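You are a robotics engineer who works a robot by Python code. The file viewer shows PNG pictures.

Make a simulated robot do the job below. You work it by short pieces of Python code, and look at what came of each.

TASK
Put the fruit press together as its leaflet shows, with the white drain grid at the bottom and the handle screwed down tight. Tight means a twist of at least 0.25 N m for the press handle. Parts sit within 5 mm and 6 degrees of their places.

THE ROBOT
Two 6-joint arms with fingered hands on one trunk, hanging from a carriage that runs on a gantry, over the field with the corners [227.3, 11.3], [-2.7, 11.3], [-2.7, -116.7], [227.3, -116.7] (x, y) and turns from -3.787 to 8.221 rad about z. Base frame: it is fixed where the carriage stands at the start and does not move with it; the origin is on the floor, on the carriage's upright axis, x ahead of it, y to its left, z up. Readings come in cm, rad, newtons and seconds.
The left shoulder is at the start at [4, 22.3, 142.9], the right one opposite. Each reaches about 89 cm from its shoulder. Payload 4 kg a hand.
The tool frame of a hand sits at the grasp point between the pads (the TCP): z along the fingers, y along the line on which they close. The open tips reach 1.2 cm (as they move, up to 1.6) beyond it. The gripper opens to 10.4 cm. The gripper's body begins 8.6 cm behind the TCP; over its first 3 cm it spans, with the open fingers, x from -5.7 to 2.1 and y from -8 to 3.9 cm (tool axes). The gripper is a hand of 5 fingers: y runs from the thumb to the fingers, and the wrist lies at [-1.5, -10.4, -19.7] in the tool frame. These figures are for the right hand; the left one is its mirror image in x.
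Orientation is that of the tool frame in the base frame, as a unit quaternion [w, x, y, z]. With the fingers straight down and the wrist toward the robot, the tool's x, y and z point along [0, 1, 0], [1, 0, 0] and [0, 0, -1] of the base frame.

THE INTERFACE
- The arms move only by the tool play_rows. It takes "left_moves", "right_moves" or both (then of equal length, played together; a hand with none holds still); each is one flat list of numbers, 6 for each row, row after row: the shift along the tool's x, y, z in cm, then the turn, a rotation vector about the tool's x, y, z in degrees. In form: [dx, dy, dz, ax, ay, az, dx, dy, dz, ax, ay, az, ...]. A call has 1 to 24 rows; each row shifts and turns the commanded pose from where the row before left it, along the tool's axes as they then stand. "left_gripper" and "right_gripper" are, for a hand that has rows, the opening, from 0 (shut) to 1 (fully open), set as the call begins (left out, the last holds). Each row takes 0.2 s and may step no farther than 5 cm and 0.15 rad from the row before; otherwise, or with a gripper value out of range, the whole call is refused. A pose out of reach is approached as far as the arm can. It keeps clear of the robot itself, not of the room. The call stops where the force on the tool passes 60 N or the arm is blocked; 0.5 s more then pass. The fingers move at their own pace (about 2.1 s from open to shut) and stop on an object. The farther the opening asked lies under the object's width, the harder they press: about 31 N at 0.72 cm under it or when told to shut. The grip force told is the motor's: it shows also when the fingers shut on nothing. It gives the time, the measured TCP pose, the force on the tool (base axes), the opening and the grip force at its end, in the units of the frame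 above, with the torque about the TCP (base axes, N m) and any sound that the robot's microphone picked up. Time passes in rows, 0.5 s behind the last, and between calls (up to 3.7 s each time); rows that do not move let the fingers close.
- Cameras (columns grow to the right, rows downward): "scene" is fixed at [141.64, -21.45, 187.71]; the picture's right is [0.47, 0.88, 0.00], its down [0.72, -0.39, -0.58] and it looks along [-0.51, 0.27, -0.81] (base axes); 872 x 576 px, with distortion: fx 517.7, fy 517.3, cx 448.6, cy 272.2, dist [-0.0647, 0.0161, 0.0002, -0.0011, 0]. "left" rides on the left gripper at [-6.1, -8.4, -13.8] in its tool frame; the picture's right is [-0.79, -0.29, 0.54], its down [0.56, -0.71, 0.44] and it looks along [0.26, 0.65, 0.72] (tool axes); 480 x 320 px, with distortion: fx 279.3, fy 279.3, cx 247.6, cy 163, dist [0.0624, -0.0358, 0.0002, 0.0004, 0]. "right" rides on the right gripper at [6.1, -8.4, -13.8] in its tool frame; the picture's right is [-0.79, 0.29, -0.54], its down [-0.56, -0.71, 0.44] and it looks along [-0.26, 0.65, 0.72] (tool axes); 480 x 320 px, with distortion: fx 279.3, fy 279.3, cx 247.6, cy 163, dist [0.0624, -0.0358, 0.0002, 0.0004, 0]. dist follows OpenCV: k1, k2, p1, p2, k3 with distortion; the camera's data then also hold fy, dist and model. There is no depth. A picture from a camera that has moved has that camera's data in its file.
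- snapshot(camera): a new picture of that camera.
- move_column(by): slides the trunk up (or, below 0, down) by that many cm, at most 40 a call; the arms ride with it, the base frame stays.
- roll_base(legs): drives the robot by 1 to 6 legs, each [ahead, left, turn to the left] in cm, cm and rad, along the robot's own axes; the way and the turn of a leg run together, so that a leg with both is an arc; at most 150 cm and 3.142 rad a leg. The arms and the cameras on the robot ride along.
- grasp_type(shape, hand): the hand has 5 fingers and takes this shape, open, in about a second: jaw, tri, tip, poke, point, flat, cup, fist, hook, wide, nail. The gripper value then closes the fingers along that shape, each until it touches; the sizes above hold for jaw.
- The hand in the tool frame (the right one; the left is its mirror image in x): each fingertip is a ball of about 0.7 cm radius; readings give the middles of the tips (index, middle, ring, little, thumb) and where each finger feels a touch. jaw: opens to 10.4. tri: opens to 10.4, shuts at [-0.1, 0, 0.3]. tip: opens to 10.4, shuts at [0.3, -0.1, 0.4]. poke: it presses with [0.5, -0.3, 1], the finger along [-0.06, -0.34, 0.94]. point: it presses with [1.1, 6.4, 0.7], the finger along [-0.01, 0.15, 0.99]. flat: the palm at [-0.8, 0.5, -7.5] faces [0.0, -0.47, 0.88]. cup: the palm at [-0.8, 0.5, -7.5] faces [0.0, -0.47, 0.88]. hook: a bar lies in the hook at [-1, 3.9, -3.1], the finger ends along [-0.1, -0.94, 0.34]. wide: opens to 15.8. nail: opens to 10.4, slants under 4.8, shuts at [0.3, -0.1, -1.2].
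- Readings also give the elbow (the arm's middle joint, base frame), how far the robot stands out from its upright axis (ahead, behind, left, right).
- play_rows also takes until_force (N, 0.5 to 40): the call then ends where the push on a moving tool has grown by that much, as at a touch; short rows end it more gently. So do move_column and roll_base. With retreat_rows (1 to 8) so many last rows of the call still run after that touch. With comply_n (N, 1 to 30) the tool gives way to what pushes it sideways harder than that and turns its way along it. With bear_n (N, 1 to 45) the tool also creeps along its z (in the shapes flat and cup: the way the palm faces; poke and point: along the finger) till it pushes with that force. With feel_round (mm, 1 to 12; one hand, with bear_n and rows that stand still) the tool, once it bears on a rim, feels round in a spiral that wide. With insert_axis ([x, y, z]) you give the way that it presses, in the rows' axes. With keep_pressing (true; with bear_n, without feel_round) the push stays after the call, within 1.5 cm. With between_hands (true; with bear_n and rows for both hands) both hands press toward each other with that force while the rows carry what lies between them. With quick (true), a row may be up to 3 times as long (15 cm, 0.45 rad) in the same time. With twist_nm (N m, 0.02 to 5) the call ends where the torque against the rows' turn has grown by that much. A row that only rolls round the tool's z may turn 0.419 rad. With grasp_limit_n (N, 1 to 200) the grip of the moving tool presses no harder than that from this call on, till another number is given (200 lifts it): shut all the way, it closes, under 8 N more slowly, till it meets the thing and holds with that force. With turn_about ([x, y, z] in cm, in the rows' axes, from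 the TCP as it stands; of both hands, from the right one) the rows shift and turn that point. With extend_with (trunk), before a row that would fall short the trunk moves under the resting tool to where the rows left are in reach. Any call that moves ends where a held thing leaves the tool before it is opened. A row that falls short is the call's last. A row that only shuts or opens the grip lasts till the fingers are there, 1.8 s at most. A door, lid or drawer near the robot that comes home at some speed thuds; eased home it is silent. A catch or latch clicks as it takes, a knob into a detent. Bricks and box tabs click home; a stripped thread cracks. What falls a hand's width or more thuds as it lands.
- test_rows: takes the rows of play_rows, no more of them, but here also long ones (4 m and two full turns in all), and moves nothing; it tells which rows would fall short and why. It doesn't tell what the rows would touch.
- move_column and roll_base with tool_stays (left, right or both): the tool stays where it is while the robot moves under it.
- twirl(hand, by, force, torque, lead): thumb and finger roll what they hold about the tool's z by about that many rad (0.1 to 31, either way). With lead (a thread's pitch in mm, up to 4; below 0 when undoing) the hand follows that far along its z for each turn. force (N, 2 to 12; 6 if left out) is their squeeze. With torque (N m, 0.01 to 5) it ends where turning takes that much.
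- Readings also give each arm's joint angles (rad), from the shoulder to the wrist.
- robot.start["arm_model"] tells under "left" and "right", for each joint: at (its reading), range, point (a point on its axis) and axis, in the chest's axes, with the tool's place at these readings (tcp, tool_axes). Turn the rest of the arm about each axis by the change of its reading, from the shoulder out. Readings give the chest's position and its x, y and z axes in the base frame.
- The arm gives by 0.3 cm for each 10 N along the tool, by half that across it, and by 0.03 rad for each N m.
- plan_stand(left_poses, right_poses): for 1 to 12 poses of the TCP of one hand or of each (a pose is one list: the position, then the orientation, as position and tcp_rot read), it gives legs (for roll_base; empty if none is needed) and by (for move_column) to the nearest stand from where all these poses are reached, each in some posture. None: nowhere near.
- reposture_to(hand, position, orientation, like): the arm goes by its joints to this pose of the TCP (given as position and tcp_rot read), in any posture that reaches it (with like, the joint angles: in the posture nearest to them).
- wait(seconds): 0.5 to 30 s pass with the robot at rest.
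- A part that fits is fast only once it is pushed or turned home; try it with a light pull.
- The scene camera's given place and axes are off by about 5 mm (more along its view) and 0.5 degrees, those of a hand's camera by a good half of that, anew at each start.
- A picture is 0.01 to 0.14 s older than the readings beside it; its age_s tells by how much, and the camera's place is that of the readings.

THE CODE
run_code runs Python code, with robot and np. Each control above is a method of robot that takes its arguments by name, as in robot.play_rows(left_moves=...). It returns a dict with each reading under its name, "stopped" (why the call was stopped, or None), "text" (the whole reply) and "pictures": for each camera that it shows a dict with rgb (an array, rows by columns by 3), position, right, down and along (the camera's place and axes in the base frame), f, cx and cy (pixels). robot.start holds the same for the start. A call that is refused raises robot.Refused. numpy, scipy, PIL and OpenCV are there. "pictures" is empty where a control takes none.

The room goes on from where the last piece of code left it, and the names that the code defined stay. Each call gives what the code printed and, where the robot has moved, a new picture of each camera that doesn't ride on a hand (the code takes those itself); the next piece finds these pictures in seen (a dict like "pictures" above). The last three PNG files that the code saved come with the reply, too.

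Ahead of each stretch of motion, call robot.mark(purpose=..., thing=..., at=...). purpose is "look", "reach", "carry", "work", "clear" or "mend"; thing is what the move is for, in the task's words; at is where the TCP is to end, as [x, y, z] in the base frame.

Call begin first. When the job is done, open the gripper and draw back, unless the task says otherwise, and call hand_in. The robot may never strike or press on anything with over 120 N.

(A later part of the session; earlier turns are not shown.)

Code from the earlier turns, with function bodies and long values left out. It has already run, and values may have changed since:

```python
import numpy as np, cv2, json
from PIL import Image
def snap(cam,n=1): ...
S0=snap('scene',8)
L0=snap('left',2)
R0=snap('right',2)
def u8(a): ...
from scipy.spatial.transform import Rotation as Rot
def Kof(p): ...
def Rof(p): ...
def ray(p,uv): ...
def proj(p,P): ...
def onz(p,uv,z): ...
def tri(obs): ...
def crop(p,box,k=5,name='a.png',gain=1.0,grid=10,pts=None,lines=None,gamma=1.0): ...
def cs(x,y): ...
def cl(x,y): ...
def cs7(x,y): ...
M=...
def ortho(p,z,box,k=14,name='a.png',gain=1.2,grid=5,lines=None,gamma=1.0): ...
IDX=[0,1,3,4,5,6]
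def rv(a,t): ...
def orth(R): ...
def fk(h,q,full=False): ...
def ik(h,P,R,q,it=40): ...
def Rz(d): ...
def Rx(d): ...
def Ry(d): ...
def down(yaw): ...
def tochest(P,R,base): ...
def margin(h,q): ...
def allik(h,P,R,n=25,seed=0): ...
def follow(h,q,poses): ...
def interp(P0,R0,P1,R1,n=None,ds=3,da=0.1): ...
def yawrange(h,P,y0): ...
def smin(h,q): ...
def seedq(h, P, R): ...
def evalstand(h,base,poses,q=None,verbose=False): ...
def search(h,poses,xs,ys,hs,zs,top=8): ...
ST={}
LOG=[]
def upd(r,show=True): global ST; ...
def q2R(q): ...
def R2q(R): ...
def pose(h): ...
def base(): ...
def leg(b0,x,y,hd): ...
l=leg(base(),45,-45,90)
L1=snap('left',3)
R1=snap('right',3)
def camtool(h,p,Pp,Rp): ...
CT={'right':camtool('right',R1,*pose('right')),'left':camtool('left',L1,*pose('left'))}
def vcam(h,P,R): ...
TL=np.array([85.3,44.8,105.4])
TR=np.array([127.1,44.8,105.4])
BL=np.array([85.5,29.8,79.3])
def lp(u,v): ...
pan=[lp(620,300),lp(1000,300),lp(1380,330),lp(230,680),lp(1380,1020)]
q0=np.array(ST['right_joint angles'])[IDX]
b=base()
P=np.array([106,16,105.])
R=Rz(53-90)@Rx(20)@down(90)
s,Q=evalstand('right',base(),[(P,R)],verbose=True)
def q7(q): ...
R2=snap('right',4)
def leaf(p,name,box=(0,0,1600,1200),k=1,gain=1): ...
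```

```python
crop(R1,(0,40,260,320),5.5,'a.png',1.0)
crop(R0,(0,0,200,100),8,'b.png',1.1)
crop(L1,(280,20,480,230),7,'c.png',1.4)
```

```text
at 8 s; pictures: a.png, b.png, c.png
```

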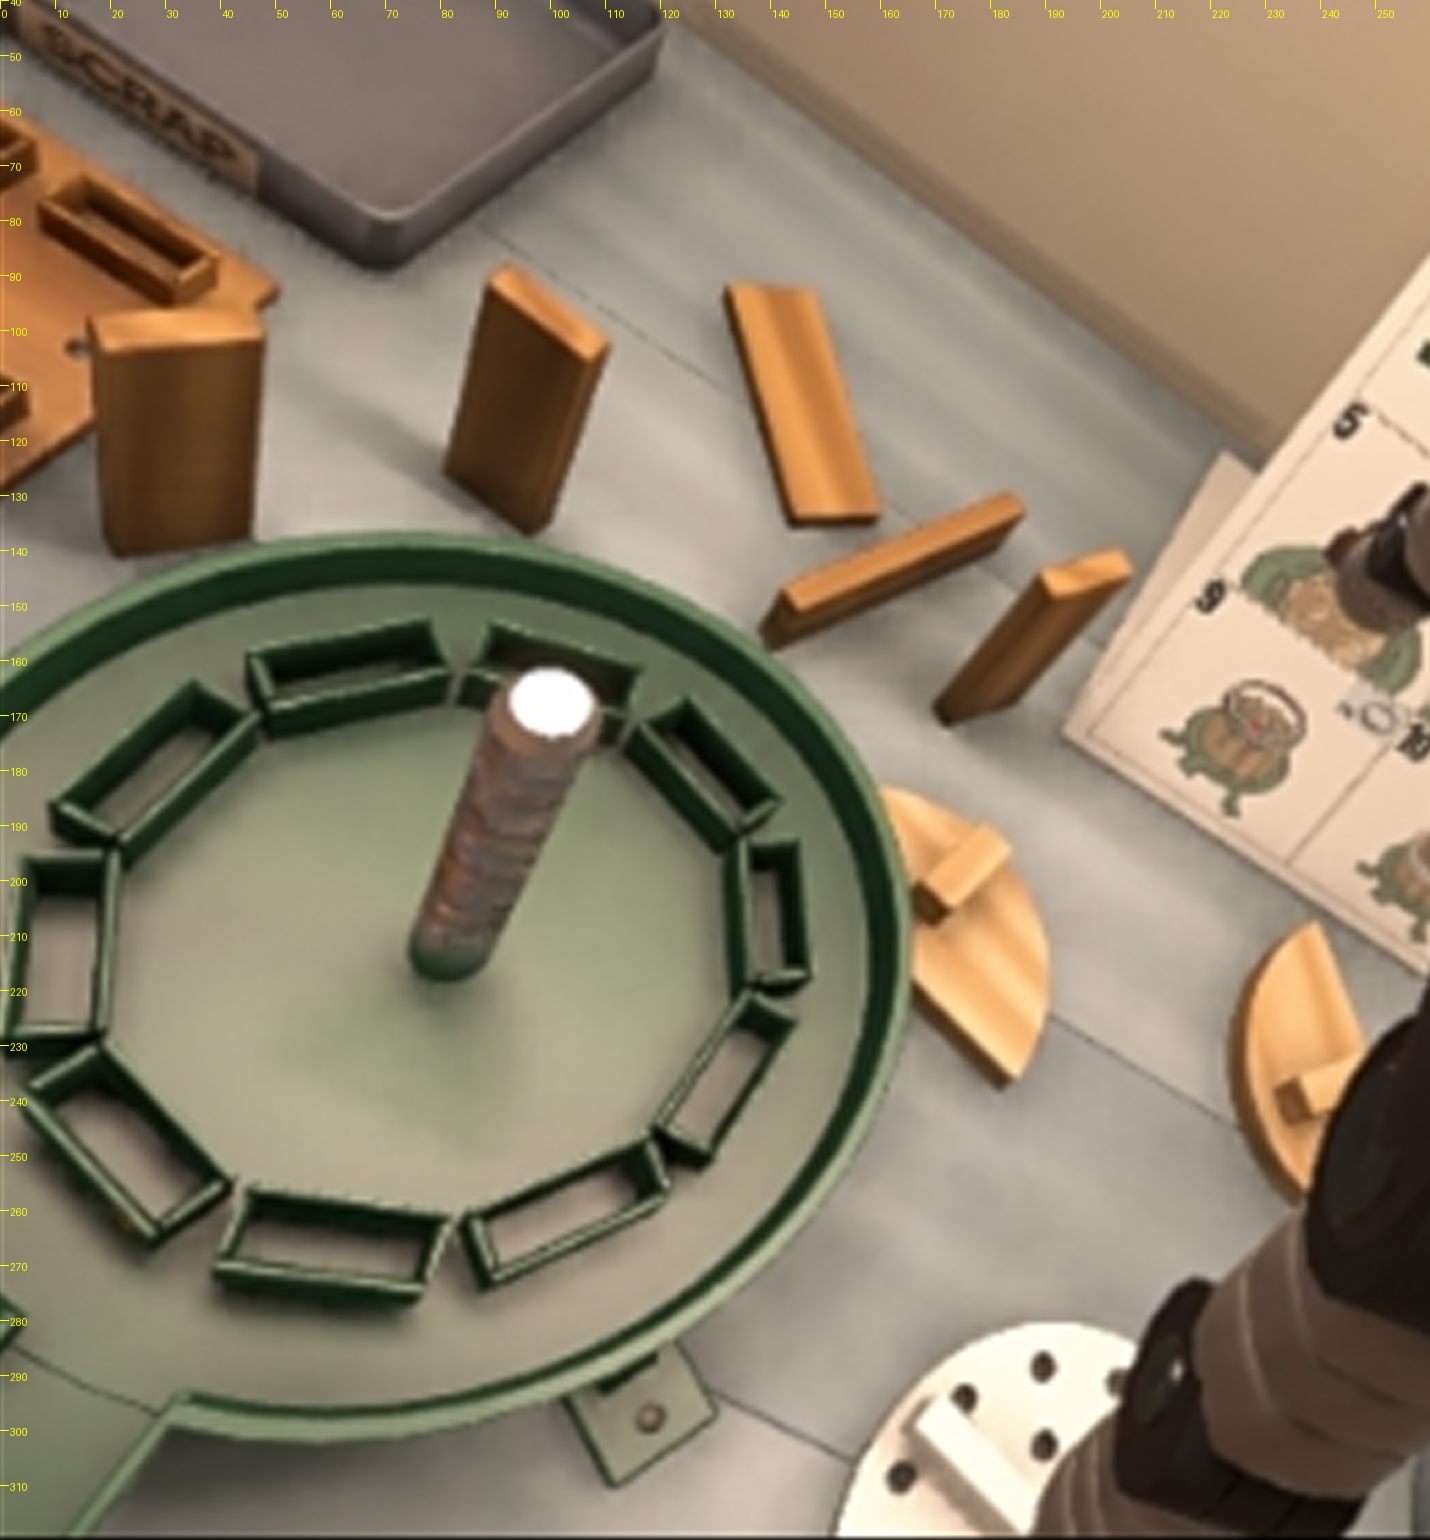

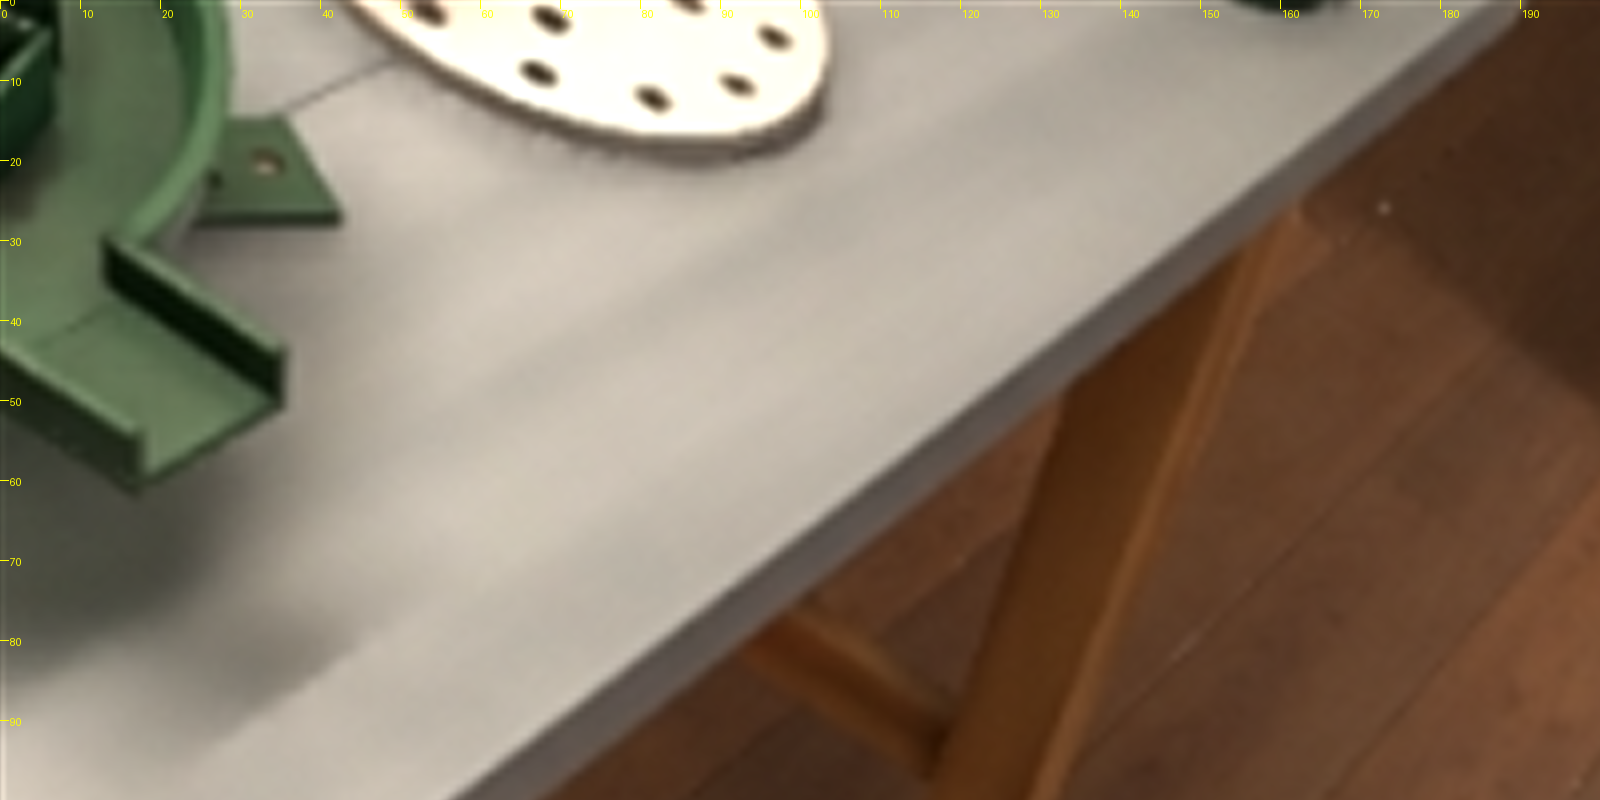

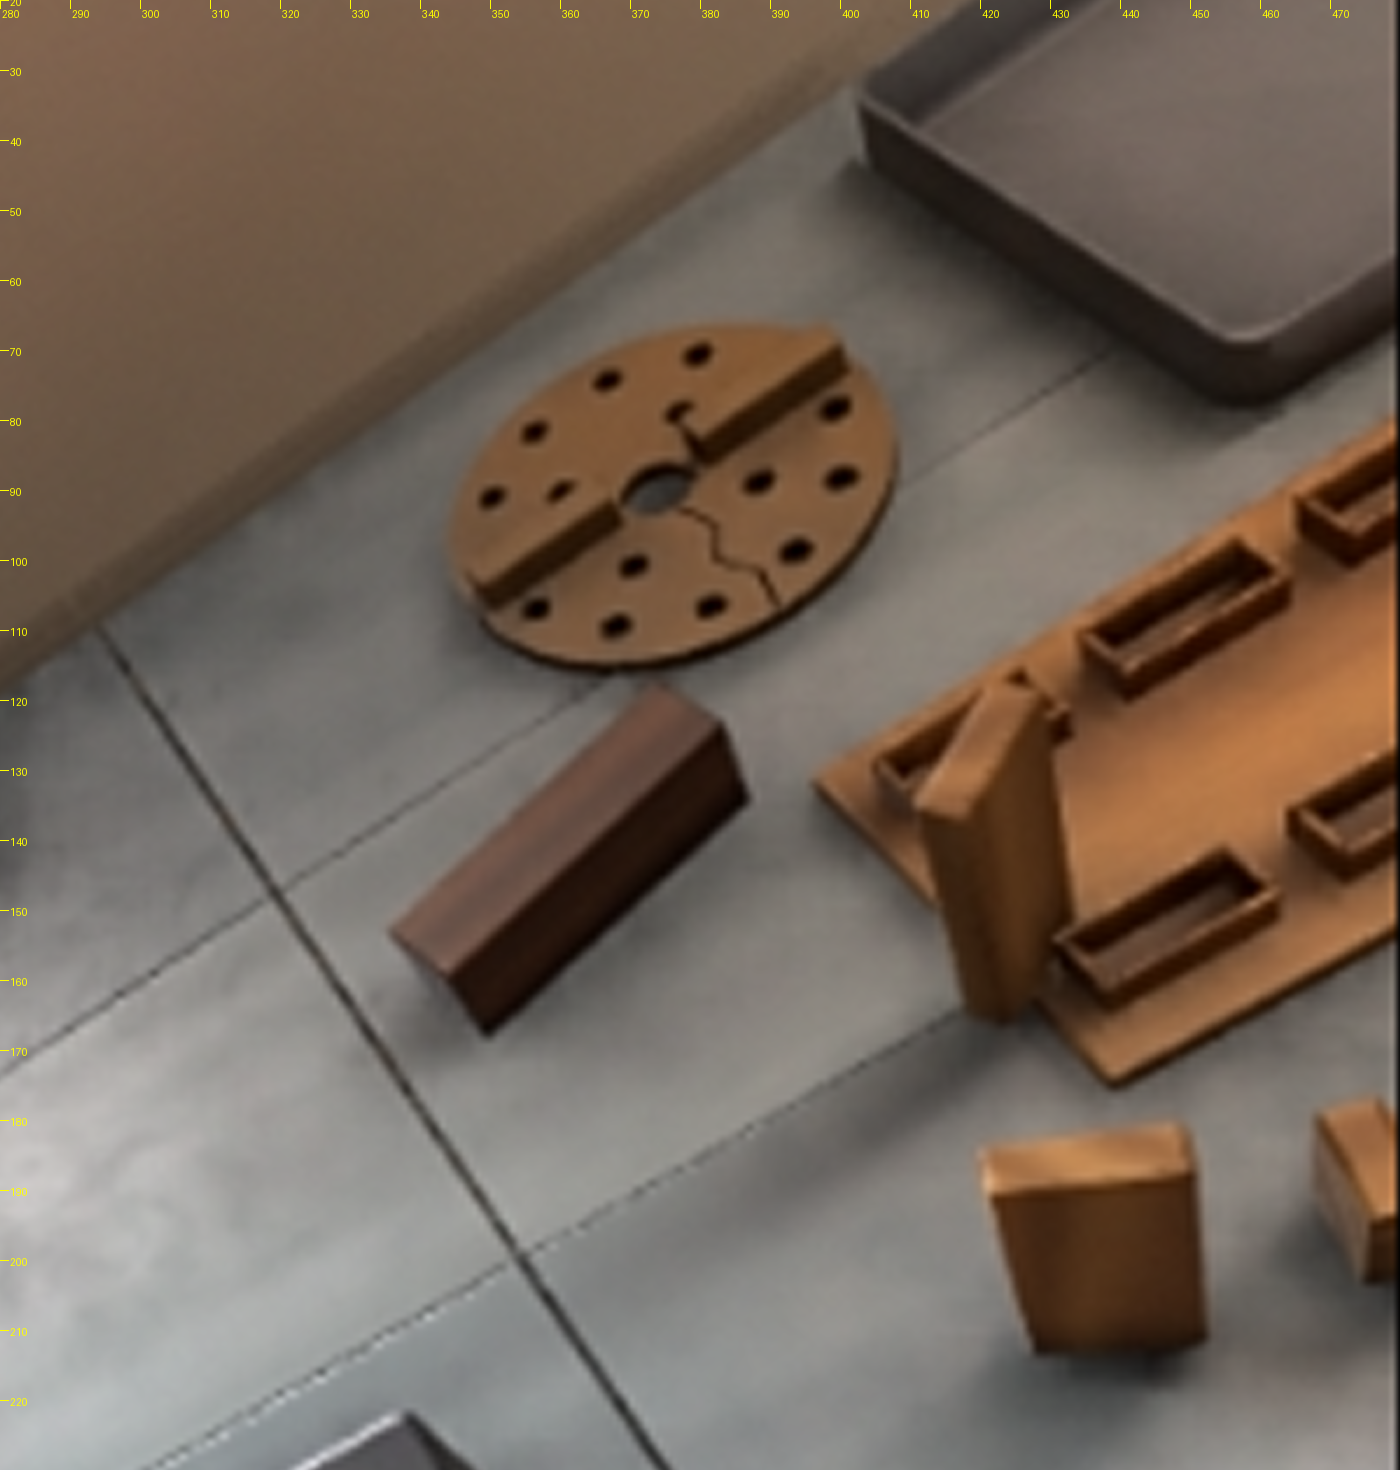

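```python
np.set_printoptions(precision=3,suppress=True,linewidth=170)
s=robot.start
for h,p in(('left',L0),('right',R0),('left',s['pictures']['left']),('right',s['pictures']['right'])):
    print(h,*camtool(h,p,np.array(s[h+'_position']),q2R(s[h+'_tcp_rot'])))
print(camtool('right',R2,*pose('right')))
Lx=snap('left');print(camtool('left',Lx,*pose('left')),Lx['position'],L1['position'])
from scipy.optimize import least_squares
V={'S0':('scene',S0),'L0':('left',L0),'R0':('right',R0),'L1':('left',L1),'R1':('right',R1),'R2':('right',R2)}
F={}
def add(n,v,uv):F.setdefault(n,{})[v]=np.array(uv,float)
def cc(o,k):return lambda x,y:(o[0]+x/k,o[1]+y/k)
cr1=cc((0,40),5.5);cr0=cc((0,0),8);cl1=cc((280,20),7);c33=cc((0,0),3.3)
for k,(a,b) in M.items():
    if k in('grid_c','leaf_bl'):continue
    add(k,'S0',a);add(k,'L0',b)
def match(prefix,v,uvs,z,tol=1.0):
    for uv in uvs:
        X=onz(V[v][1],uv,z)
        best=min(((np.linalg.norm(onz(S0,f['S0'],z)-X),n) for n,f in F.items() if n.startswith(prefix)))
        print(v,best[1],round(best[0],2),end='; ')
        if best[0]<tol:add(best[1],v,uv)
for i,a in enumerate([(577,929),(645,947),(694,994),(711,1058),(691,1122),(638,1167),(566,1182),(495,1161),(446,1111),(433,1046),(456,984),(508,941),(614,992),(639,1092),(528,1112),(506,1013)]):add('gh%d'%i,'S0',cs(*a))
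for i,a in enumerate([(1077,201),(1127,220),(1157,255),(1156,296),(1071,348),(1008,347),(958,326),(929,290),(931,250),(963,217),(980,261),(1023,316),(1106,284)]):add('ch%d'%i,'S0',cs7(*a))
match('gh','L0',[cl(*a) for a in[(1165,55),(1214,67),(1236,99),(1224,145),(1113,222),(1051,231),(1006,217),(990,184),(1004,142),(1045,100),(1141,94),(1172,144),(1076,192),(1048,142)]],79.8,1.3)
match('gh','R1',[cr1(*a) for a in[(1043,1366),(964,1397),(901,1476),(1044,1444)]],79.3,1.3)
match('gh','R0',[cr0(*a) for a in[(538,73),(652,98),(737,85),(774,38),(551,19)]],79.3,1.3)
match('ch','L1',[cl1(*a) for a in[(698,354),(607,380),(534,431),(491,496),(616,626),(710,605),(795,550),(841,476),(758,481),(633,565)]],79.5,1.3)
```

```text
left [ -6.132  -8.241 -13.94 ] [[-0.789 -0.287  0.543]
 [ 0.557 -0.707  0.436]
 [ 0.259  0.646  0.718]]
right [  6.23  -8.49 -13.87] [[-0.788  0.288 -0.544]
 [-0.559 -0.705  0.436]
 [-0.258  0.648  0.717]]
left [ -6.132  -8.241 -13.94 ] [[-0.789 -0.287  0.543]
 [ 0.557 -0.707  0.436]
 [ 0.259  0.646  0.718]]
right [  6.23  -8.49 -13.87] [[-0.788  0.288 -0.544]
 [-0.559 -0.705  0.436]
 [-0.258  0.648  0.717]]
(array([  6.22 ,  -8.17 , -13.787]), array([[-0.79 ,  0.287, -0.543],
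       [-0.557, -0.707,  0.436],
       [-0.258,  0.647,  0.718]]))
(array([ -6.38 ,  -8.428, -13.89 ]), array([[-0.788, -0.289,  0.543],
       [ 0.559, -0.706,  0.435],
       [ 0.258,  0.647,  0.718]])) [ 13.49  -4.73 134.02] [ 13.45  -4.73 134.03]
L0 gh7 0.89; L0 gh8 0.89; L0 gh9 0.86; L0 gh10 0.8; L0 gh0 0.86; L0 gh1 0.83; L0 gh2 0.87; L0 gh3 0.88; L0 gh4 0.89; L0 gh5 0.89; L0 gh14 0.87; L0 gh15 0.83; L0 gh12 0.83; L0 gh13 0.86; R1 gh1 0.51; R1 gh0 0.62; R1 gh11 0.62; R1 gh12 0.55; R0 gh10 0.49; R0 gh9 0.44; R0 gh8 0.44; R0 gh7 0.51; R0 gh15 0.52; L1 ch3 0.94; L1 ch2 0.94; L1 ch1 0.98; L1 ch0 1.02; L1 ch8 0.89; L1 ch7 0.88; L1 ch6 0.82; L1 ch5 0.91; L1 ch11 0.98; L1 ch10 0.94;
at 8 s; pictures: none, as the robot has not moved
```

```python
add('spindle_top','R1',cr1(551,703))
add('footFR','S0',cs(392,815));add('footFR','R0',cr0(265,163));add('footFR','R1',cr1(650,1418))
add('leaf_tl','R1',c33(925,198));add('leaf_tr','R2',c33(854,247))
add('leaf_bl','S0',cs(968,556));add('leaf_bl','R1',cr1(1063,733))
add('leaf_br','S0',(500+762/6-.5,180+1462/6-.5));add('leaf_br','R2',c33(679,767))
add('rack_c','R1',cr1(278,287))
add('rack_fl','S0',cs7(533,413));add('rack_fl','L1',cl1(1115,1080))
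add('rack_h','L0',cl(1465,1090));add('rack_h','R1',cr1(78,347))
add('flat1','R1',cr1(727,284));add('flat2','R1',cr1(817,289));add('flat3','R1',cr1(790,518))
add('half2tip','R1',cr1(1314,923));add('half1tip','R1',cr1(1014,1078))
add('st_top','R1',cr1(1086,571));add('st2_top','R1',cr1(549,313));add('st3_top','R1',cr1(177,330))
for n,a,b in(('db1',(678,103),(388,932)),('db2',(640,124),(450,977)),('db3',(780,240),(724,725)),('db4',(820,217),(655,680)),('st4_top',(593,185),(977,750)),('st5_top',(366,203),(1085,1158))):
    add(n,'S0',cs7(*a));add(n,'L1',cl1(*b))
# note db1/db2 order
F['db1']['L1'],F['db2']['L1']=np.array(cl1(388,932)),np.array(cl1(450,977))
def adj(p,d):
    q=dict(p);R=Rof(p)
    q['position']=p['position']+R.T@d[:3]
    R2_=Rot.from_rotvec(d[3:]).as_matrix().T@R
    q['right'],q['down'],q['along']=R2_;return q
def bundle(sp=0.1,sr=0.002,extra=None,show=True):
    names=[n for n in F if len(F[n])>1];vs=[v for v in V if V[v][0]!='scene']
    X0=np.array([tri([(V[v][1],uv) for v,uv in F[n].items()])[0] for n in names])
    x0=np.r_[np.zeros(18+6*len(vs)),X0.ravel()]
    ci={'scene':0,'left':6,'right':12}
    obs={v:([i for i,n in enumerate(names) if v in F[n]],np.array([F[n][v] for n in names if v in F[n]])) for v in V}
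    def cams(x):
        o={}
        for v,(c,p) in V.items():
            q=adj(p,x[ci[c]:ci[c]+6])
            if v in vs:i=18+6*vs.index(v);q=adj(q,x[i:i+6])
            o[v]=q
        return o
    def res(x):
        X=x[18+6*len(vs):].reshape(-1,3);C=cams(x)
        r=[((proj(C[v],X[i])-uv)/0.35).ravel() for v,(i,uv) in obs.items() if len(i)]
        r+=[x[:6]/[.5,.5,.8,.009,.009,.009],x[6:18]/np.tile([.25]*3+[.005]*3,2),x[18:18+6*len(vs)]/np.tile([sp]*3+[sr]*3,len(vs))]
        D=dict(zip(names,X))
        for pre in('gh','ch'):
            z=np.array([D[n][2] for n in names if n.startswith(pre)]);r.append((z-z.mean())/0.02)
        zz=np.array([D[n][2] for n in names if n[:2] in('gh','ch')]);r.append((zz-zz.mean())/0.1)
        zz=np.array([D[n][2] for n in names if n.startswith('st') and n.endswith('top')]);r.append((zz-zz.mean())/0.03)
        if extra:r.append(extra(x,D,C))
        return np.concatenate(r)
    s=least_squares(res,x0,loss='soft_l1',f_scale=2.0,x_scale='jac')
    x=s.x;C=cams(x);D=dict(zip(names,x[18+6*len(vs):].reshape(-1,3)))
    cov=np.linalg.inv(s.jac.T@s.jac)
    if show:
        for c,i in ci.items():print(c,x[i:i+6],np.sqrt(np.diag(cov))[i:i+6])
        for j,v in enumerate(vs):print(v,x[18+6*j:24+6*j])
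        for n in names:
            if n[:2] in('gh','ch') and n not in('gh0','ch0'):continue
            print(n,D[n],{v:round(float(np.linalg.norm(proj(C[v],D[n])[0]-uv)),1) for v,uv in F[n].items()})
    return {c:x[i:i+6] for c,i in ci.items()},C,D
CAL,C,D=bundle()
```

```text
scene [ 0.304  0.741  1.057  0.005  0.001 -0.006] [0.344 0.335 0.484 0.002 0.003 0.003]
left [ 0.009 -0.013  0.005 -0.008  0.005  0.003] [0.185 0.197 0.182 0.003 0.003 0.003]
right [-0.103  0.088 -0.511  0.003  0.001  0.001] [0.173 0.191 0.204 0.003 0.003 0.003]
L0 [ 0.023 -0.04  -0.046 -0.001  0.001 -0.   ]
R0 [-0.046 -0.042 -0.041  0.002 -0.002 -0.   ]
L1 [-0.021  0.038  0.046 -0.     0.     0.001]
R1 [ 0.047  0.043 -0.028 -0.001  0.003  0.   ]
R2 [-0.017  0.012  0.011 -0.    -0.    -0.   ]
spindle_top [73.256  9.939 99.65 ] {'S0': 0.2, 'L0': 0.3, 'R1': 0.2}
leaf_tl [ 85.178  44.905 104.788] {'S0': 0.1, 'L0': 0.4, 'R1': 0.3}
leaf_tr [126.728  45.012 104.624] {'S0': 0.2, 'L0': 0.5, 'R2': 0.1}
rack_c [55.156 27.76  78.958] {'S0': 0.2, 'L0': 0.1, 'R1': 0.2}
flat1 [64.765 38.851 79.499] {'S0': 0.7, 'L0': 0.7, 'R1': 0.2}
flat2 [67.238 41.35  79.504] {'S0': 0.1, 'L0': 0.4, 'R1': 0.6}
flat3 [72.226 31.351 79.277] {'S0': 0.5, 'L0': 0.1, 'R1': 0.3}
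half2tip [98.067 28.523 80.07 ] {'S0': 0.5, 'L0': 0.1, 'R1': 0.4}
half1tip [89.775 16.504 79.927] {'S0': 0.1, 'L0': 0.3, 'R1': 0.2}
st_top [81.769 29.261 89.162] {'S0': 0.3, 'L0': 0.1, 'R1': 0.3}
st2_top [64.43  25.68  89.154] {'S0': 0.3, 'L0': 0.2, 'R1': 0.1}
st3_top [59.041 18.64  89.143] {'S0': 0.5, 'L0': 0.4, 'R1': 0.3}
edge1 [74.28  26.539 81.751] {'S0': 0.0, 'L0': 0.0}
edge2 [78.704 36.403 81.798] {'S0': 0.1, 'L0': 0.1}
gh0 [93.115  7.2   79.241] {'S0': 0.2, 'L0': 0.1, 'R1': 0.2}
ch0 [24.655 43.516 79.209] {'S0': 0.1, 'L1': 0.1}
footFR [85.033  3.2   78.799] {'S0': 0.1, 'R0': 0.1, 'R1': 0.1}
leaf_bl [85.329 30.073 79.091] {'S0': 0.1, 'R1': 0.0}
leaf_br [126.748  30.36   79.073] {'S0': 0.0, 'R2': 0.0}
rack_fl [25.728 16.017 78.742] {'S0': 0.1, 'L1': 0.1}
rack_h [53.459 21.9   79.368] {'L0': 0.3, 'R1': 0.3}
db1 [13.66  28.793 82.504] {'S0': 0.2, 'L1': 0.1}
db2 [14.326 26.461 82.476] {'S0': 0.4, 'L1': 0.2}
db3 [24.276 28.786 82.231] {'S0': 0.1, 'L1': 0.1}
db4 [23.749 31.152 82.405] {'S0': 0.5, 'L1': 0.3}
st4_top [26.149 20.043 89.188] {'S0': 2.1, 'L1': 0.5}
st5_top [21.992 11.071 89.165] {'S0': 0.8, 'L1': 0.3}
at 8 s; pictures: none, as the robot has not moved
```

```python
NOM={'right':(np.array([6.16,-8.36,-13.83]),orth(np.array([[-0.789,0.288,-0.543],[-0.558,-0.706,0.436],[-0.258,0.647,0.718]]))),
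     'left':(np.array([-6.16,-8.36,-13.83]),orth(np.array([[-0.789,-0.288,0.543],[0.558,-0.706,0.436],[0.258,0.647,0.718]])))}
def toolcam(h,p,cal=True):
    q=dict(p);q['position']=NOM[h][0].copy();q['right'],q['down'],q['along']=NOM[h][1]
    return adj(q,CAL[h]) if cal else q
def sph(p,c,r):
    d=np.array(c)-p['position'];d/=np.linalg.norm(d);a=np.cross(d,[.3,.2,.9]);a/=np.linalg.norm(a);b=np.cross(d,a)
    t=np.linspace(0,2*np.pi,30)[:,None];return np.array(c)+r*(np.cos(t)*a+np.sin(t)*b)
ims=[]
for h,p in(('right',R2),('left',L0)):
    row=[]
    for cal in(False,True):
        q=toolcam(h,p,cal)
        row.append(np.array(crop(q,(225,110,305,180) if h=='right' else (185,110,265,180),10,None,1.3,lines=[sph(q,c,0.7) for c in ST[h+'_fingertips']])))
    ims.append(np.hstack(row))
Image.fromarray(np.vstack(ims)).save('a.png')
```

```text
at 8 s; pictures: a.png
```

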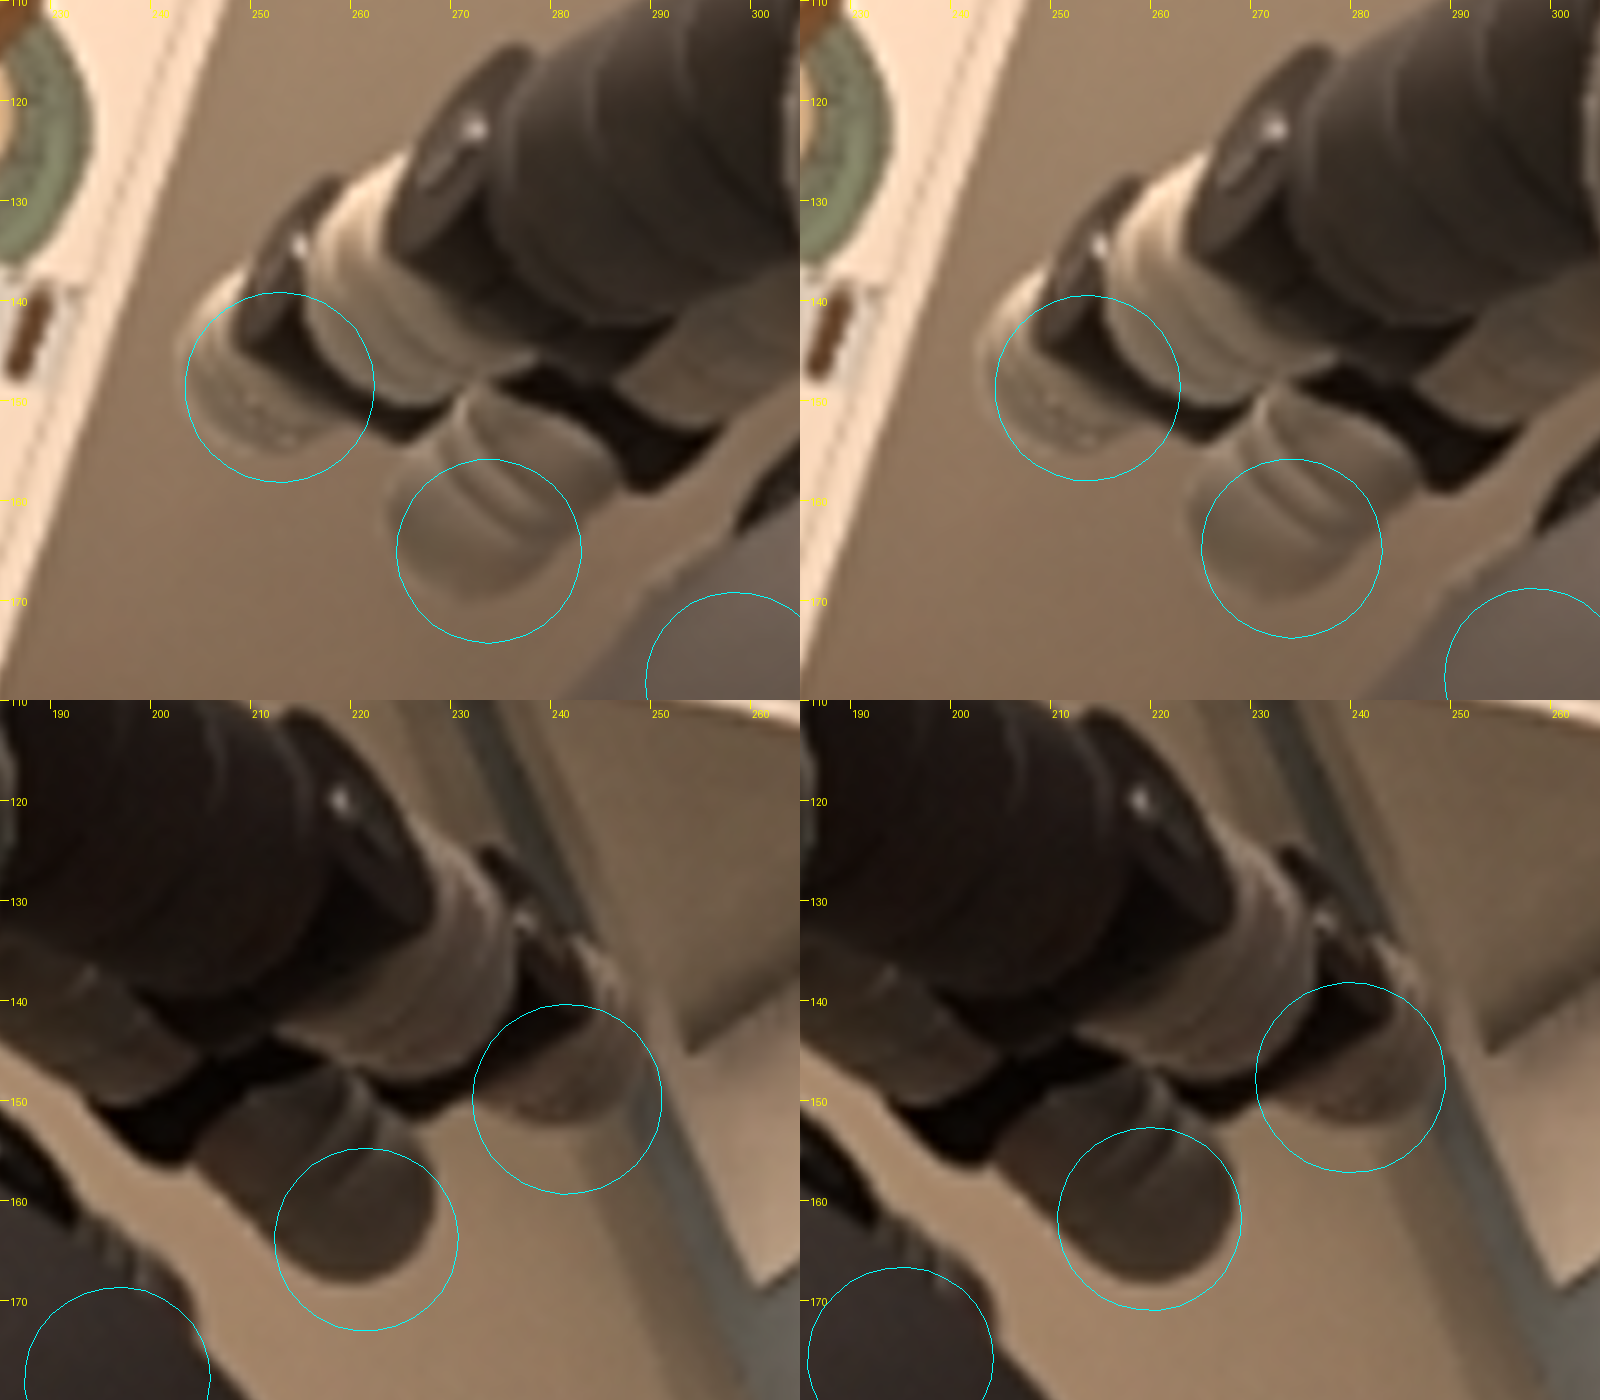

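```python
from scipy.ndimage import map_coordinates, gaussian_filter
def circ(c,r,n=48,a0=0,a1=360,R=None):
    t=np.radians(np.linspace(a0,a1,n+1));p=np.c_[r*np.cos(t),r*np.sin(t),0*t]
    return np.array(c)+(p if R is None else p@R.T)
def seg(a,b,n=8):return np.array(a)+(np.array(b)-a)*np.linspace(0,1,n+1)[:,None]
def boxedges(c,R,d,cam=None,n=8,only=None):
    c=np.array(c,float);hd=np.array(d)/2;o=[]
    for ax in range(3):
        a,b=[i for i in range(3) if i!=ax]
        for sa in(-1,1):
            for sb in(-1,1):
                m=c+R[:,a]*sa*hd[a]+R[:,b]*sb*hd[b]
                if cam is not None:
                    v=cam-m;fa=v@R[:,a]*sa>0;fb=v@R[:,b]*sb>0
                    if not(fa or fb):continue
                o.append(seg(m-R[:,ax]*hd[ax],m+R[:,ax]*hd[ax],n))
    return o
def allbox(c,R,d,n=8):
    c=np.array(c,float);hd=np.array(d)/2;o=[]
    for ax in range(3):
        a,b=[i for i in range(3) if i!=ax]
        for sa in(-1,1):
            for sb in(-1,1):
                m=c+R[:,a]*sa*hd[a]+R[:,b]*sb*hd[b]
                o.append((seg(m-R[:,ax]*hd[ax]*.9,m+R[:,ax]*hd[ax]*.9,n),(R[:,a]*sa,R[:,b]*sb)))
    return o
def prep(p):
    if 'g' not in p:p['g']=np.sqrt(np.maximum(gaussian_filter(p['rgb'].astype(np.float32),(0.5,0.5,0)),0))*16
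    return p['g']
def edgefit(model,x0,views,sig,rngs=(3,2,1.5,1.2),thr=5,mask=None,show=True):
    """model(x)-> list of (polyline, normals or None)"""
    x0=np.array(x0,float);x=x0.copy();sig=np.array(sig,float)
    def mids(m):return np.vstack([(l[1:]+l[:-1])/2 for l,_ in m])
    for rg in rngs:
        m=model(x);Pm=mids(m);T=np.vstack([l[1:]-l[:-1] for l,_ in m]);O=[]
        for vi,p in enumerate(views):
            vis=np.concatenate([np.full(len(l)-1,True) if nn is None else (nn((l[1:]+l[:-1])/2,p['position']) if callable(nn) else np.full(len(l)-1,any((p['position']-l.mean(0))@k>0 for k in nn))) for l,nn in m])
            u=proj(p,Pm);t=proj(p,Pm+T*.01)-u;t/=np.linalg.norm(t,axis=1,keepdims=True)+1e-12;nr=np.c_[-t[:,1],t[:,0]]
            H,W=p['rgb'].shape[:2];vis&=(u[:,0]>3)&(u[:,0]<W-4)&(u[:,1]>3)&(u[:,1]<H-4)
            if p.get('mask') is not None:vis&=~p['mask'][np.clip(u[:,1].round().astype(int),0,H-1),np.clip(u[:,0].round().astype(int),0,W-1)]
            if mask is not None:vis&=mask(vi,u,Pm)
            s=np.arange(-rg-.5,rg+.51,.125);G=prep(p)
            q=u[:,None]+nr[:,None]*s[None,:,None]
            pr=np.stack([map_coordinates(G[...,c],[q[...,1],q[...,0]],order=3,mode='nearest') for c in range(3)],-1)
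            g=np.linalg.norm(pr[:,8:]-pr[:,:-8],axis=-1);ss=s[4:-4]
            j=(g*np.exp(-ss**2/(2*(rg*1.2)**2))).argmax(1)
            for _ in range(8):
                jj=np.clip(j[:,None]+[-1,0,1],0,len(ss)-1);j=jj[np.arange(len(j)),np.take_along_axis(g,jj,1).argmax(1)]
            gm=g[np.arange(len(j)),j];ok=vis&(gm>thr)&(j>0)&(j<len(ss)-1)
            O.append((p,ok,(u+nr*ss[j][:,None])[ok],nr[ok],np.minimum(gm[ok]/20,1)**.5))
        def res(x):
            Pm=mids(model(x))
            return np.concatenate([((proj(p,Pm[ok])-uv)*nr).sum(1)*w/0.4 for p,ok,uv,nr,w in O if ok.any()]+[(x-x0)/sig])
        s=least_squares(res,x,loss='cauchy',f_scale=1.5,x_scale=sig);x=s.x
    if show:print('n',[int(o[1].sum()) for o in O],'med',np.median(np.abs(s.fun))*.4,'x',x)
    return x
def overlay(p,m,k=None,pad=12,name=None,gain=1.2,size=780,gamma=1.0):
    ls=[l for l,nn in m if nn is None or callable(nn) or any((p['position']-l.mean(0))@a>0 for a in nn)]
    u=proj(p,np.vstack([l for l,_ in m]));u=u[u[:,0]>-5000];H,W=p['rgb'].shape[:2]
    lo=np.maximum(u.min(0)-pad,0);hi=np.minimum(u.max(0)+pad,[W,H]);c=(lo+hi)/2;r=(hi-lo).max()/2
    im=crop(p,(c[0]-r,c[1]-r,c[0]+r,c[1]+r),size/(2*r),None,gain,lines=ls,grid=20,gamma=gamma).resize((size,size))
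    if name:im.save(name)
    return im
def sheet(ims,name='a.png',cols=2):
    w,h=ims[0].size;rows=(len(ims)+cols-1)//cols;o=Image.new('RGB',(w*min(cols,len(ims)),h*rows))
    for i,m in enumerate(ims):o.paste(m,(w*(i%cols),h*(i//cols)))
    o.save(name)
gh=np.array([D['gh%d'%i] for i in range(12) if 'gh%d'%i in D])
f=least_squares(lambda x:np.linalg.norm(gh[:,:2]-x[:2],axis=1)-x[2],[97,4,5]);print(f.x,gh[:,2].mean(),np.degrees(np.arctan2(gh[:,1]-f.x[1],gh[:,0]-f.x[0]))%30)
def ribs(c,R,r0,r1,w,h):
    return allbox(c+R@[(r0+r1)/2,0,h/2],R,(r1-r0,w,h),5)+allbox(c+R@[-(r0+r1)/2,0,h/2],R,(r1-r0,w,h),5)
def mgrid(x):
    c=x[:3];R=Rz(x[3])
    return [(circ(c,x[4]),None),(circ(c,x[5],16),None)]+ribs(c,R,*x[6:10])
xg=edgefit(mgrid,[*f.x[:2],gh[:,2].mean(),-16,6.55,1.0,1.3,6.1,1.0,1.3],[C['S0'],C['L0'],C['R1']],[.05,.05,.05,3,.2,.2,.3,.3,.2,.4],rngs=(2,1.5,1.2))
sheet([overlay(C[v],mgrid(xg),gain=.95) for v in('S0','L0','R1')])
def msock(x):
    c=np.array([x[0],x[1],x[2]]);o=[]
    for k in range(10):
        R=Rz(x[3]+36*k);o+=allbox(c+R@[x[4],0,x[7]/2],R,(x[5],x[6],x[7]),4)
    return o
xs0=[73.25,9.94,84.0,0,8.0,1.9,4.7,1.4]
sheet([overlay(C[v],msock(np.array(xs0)),gain=1.5,gamma=.8) for v in('S0','L0','R1')],'b.png')
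```

```text
[97.606  4.493  5.256] 79.23992709812907 [28.926 28.902 29.24  29.3   29.372 29.429 28.965 29.011 29.182 29.144 29.169]
n [147, 134, 49] med 0.13888290248977267 x [ 97.609   4.492  79.257 -16.304   6.568   1.02    1.437   6.112   1.096   1.575]
at 8 s; pictures: a.png, b.png
```

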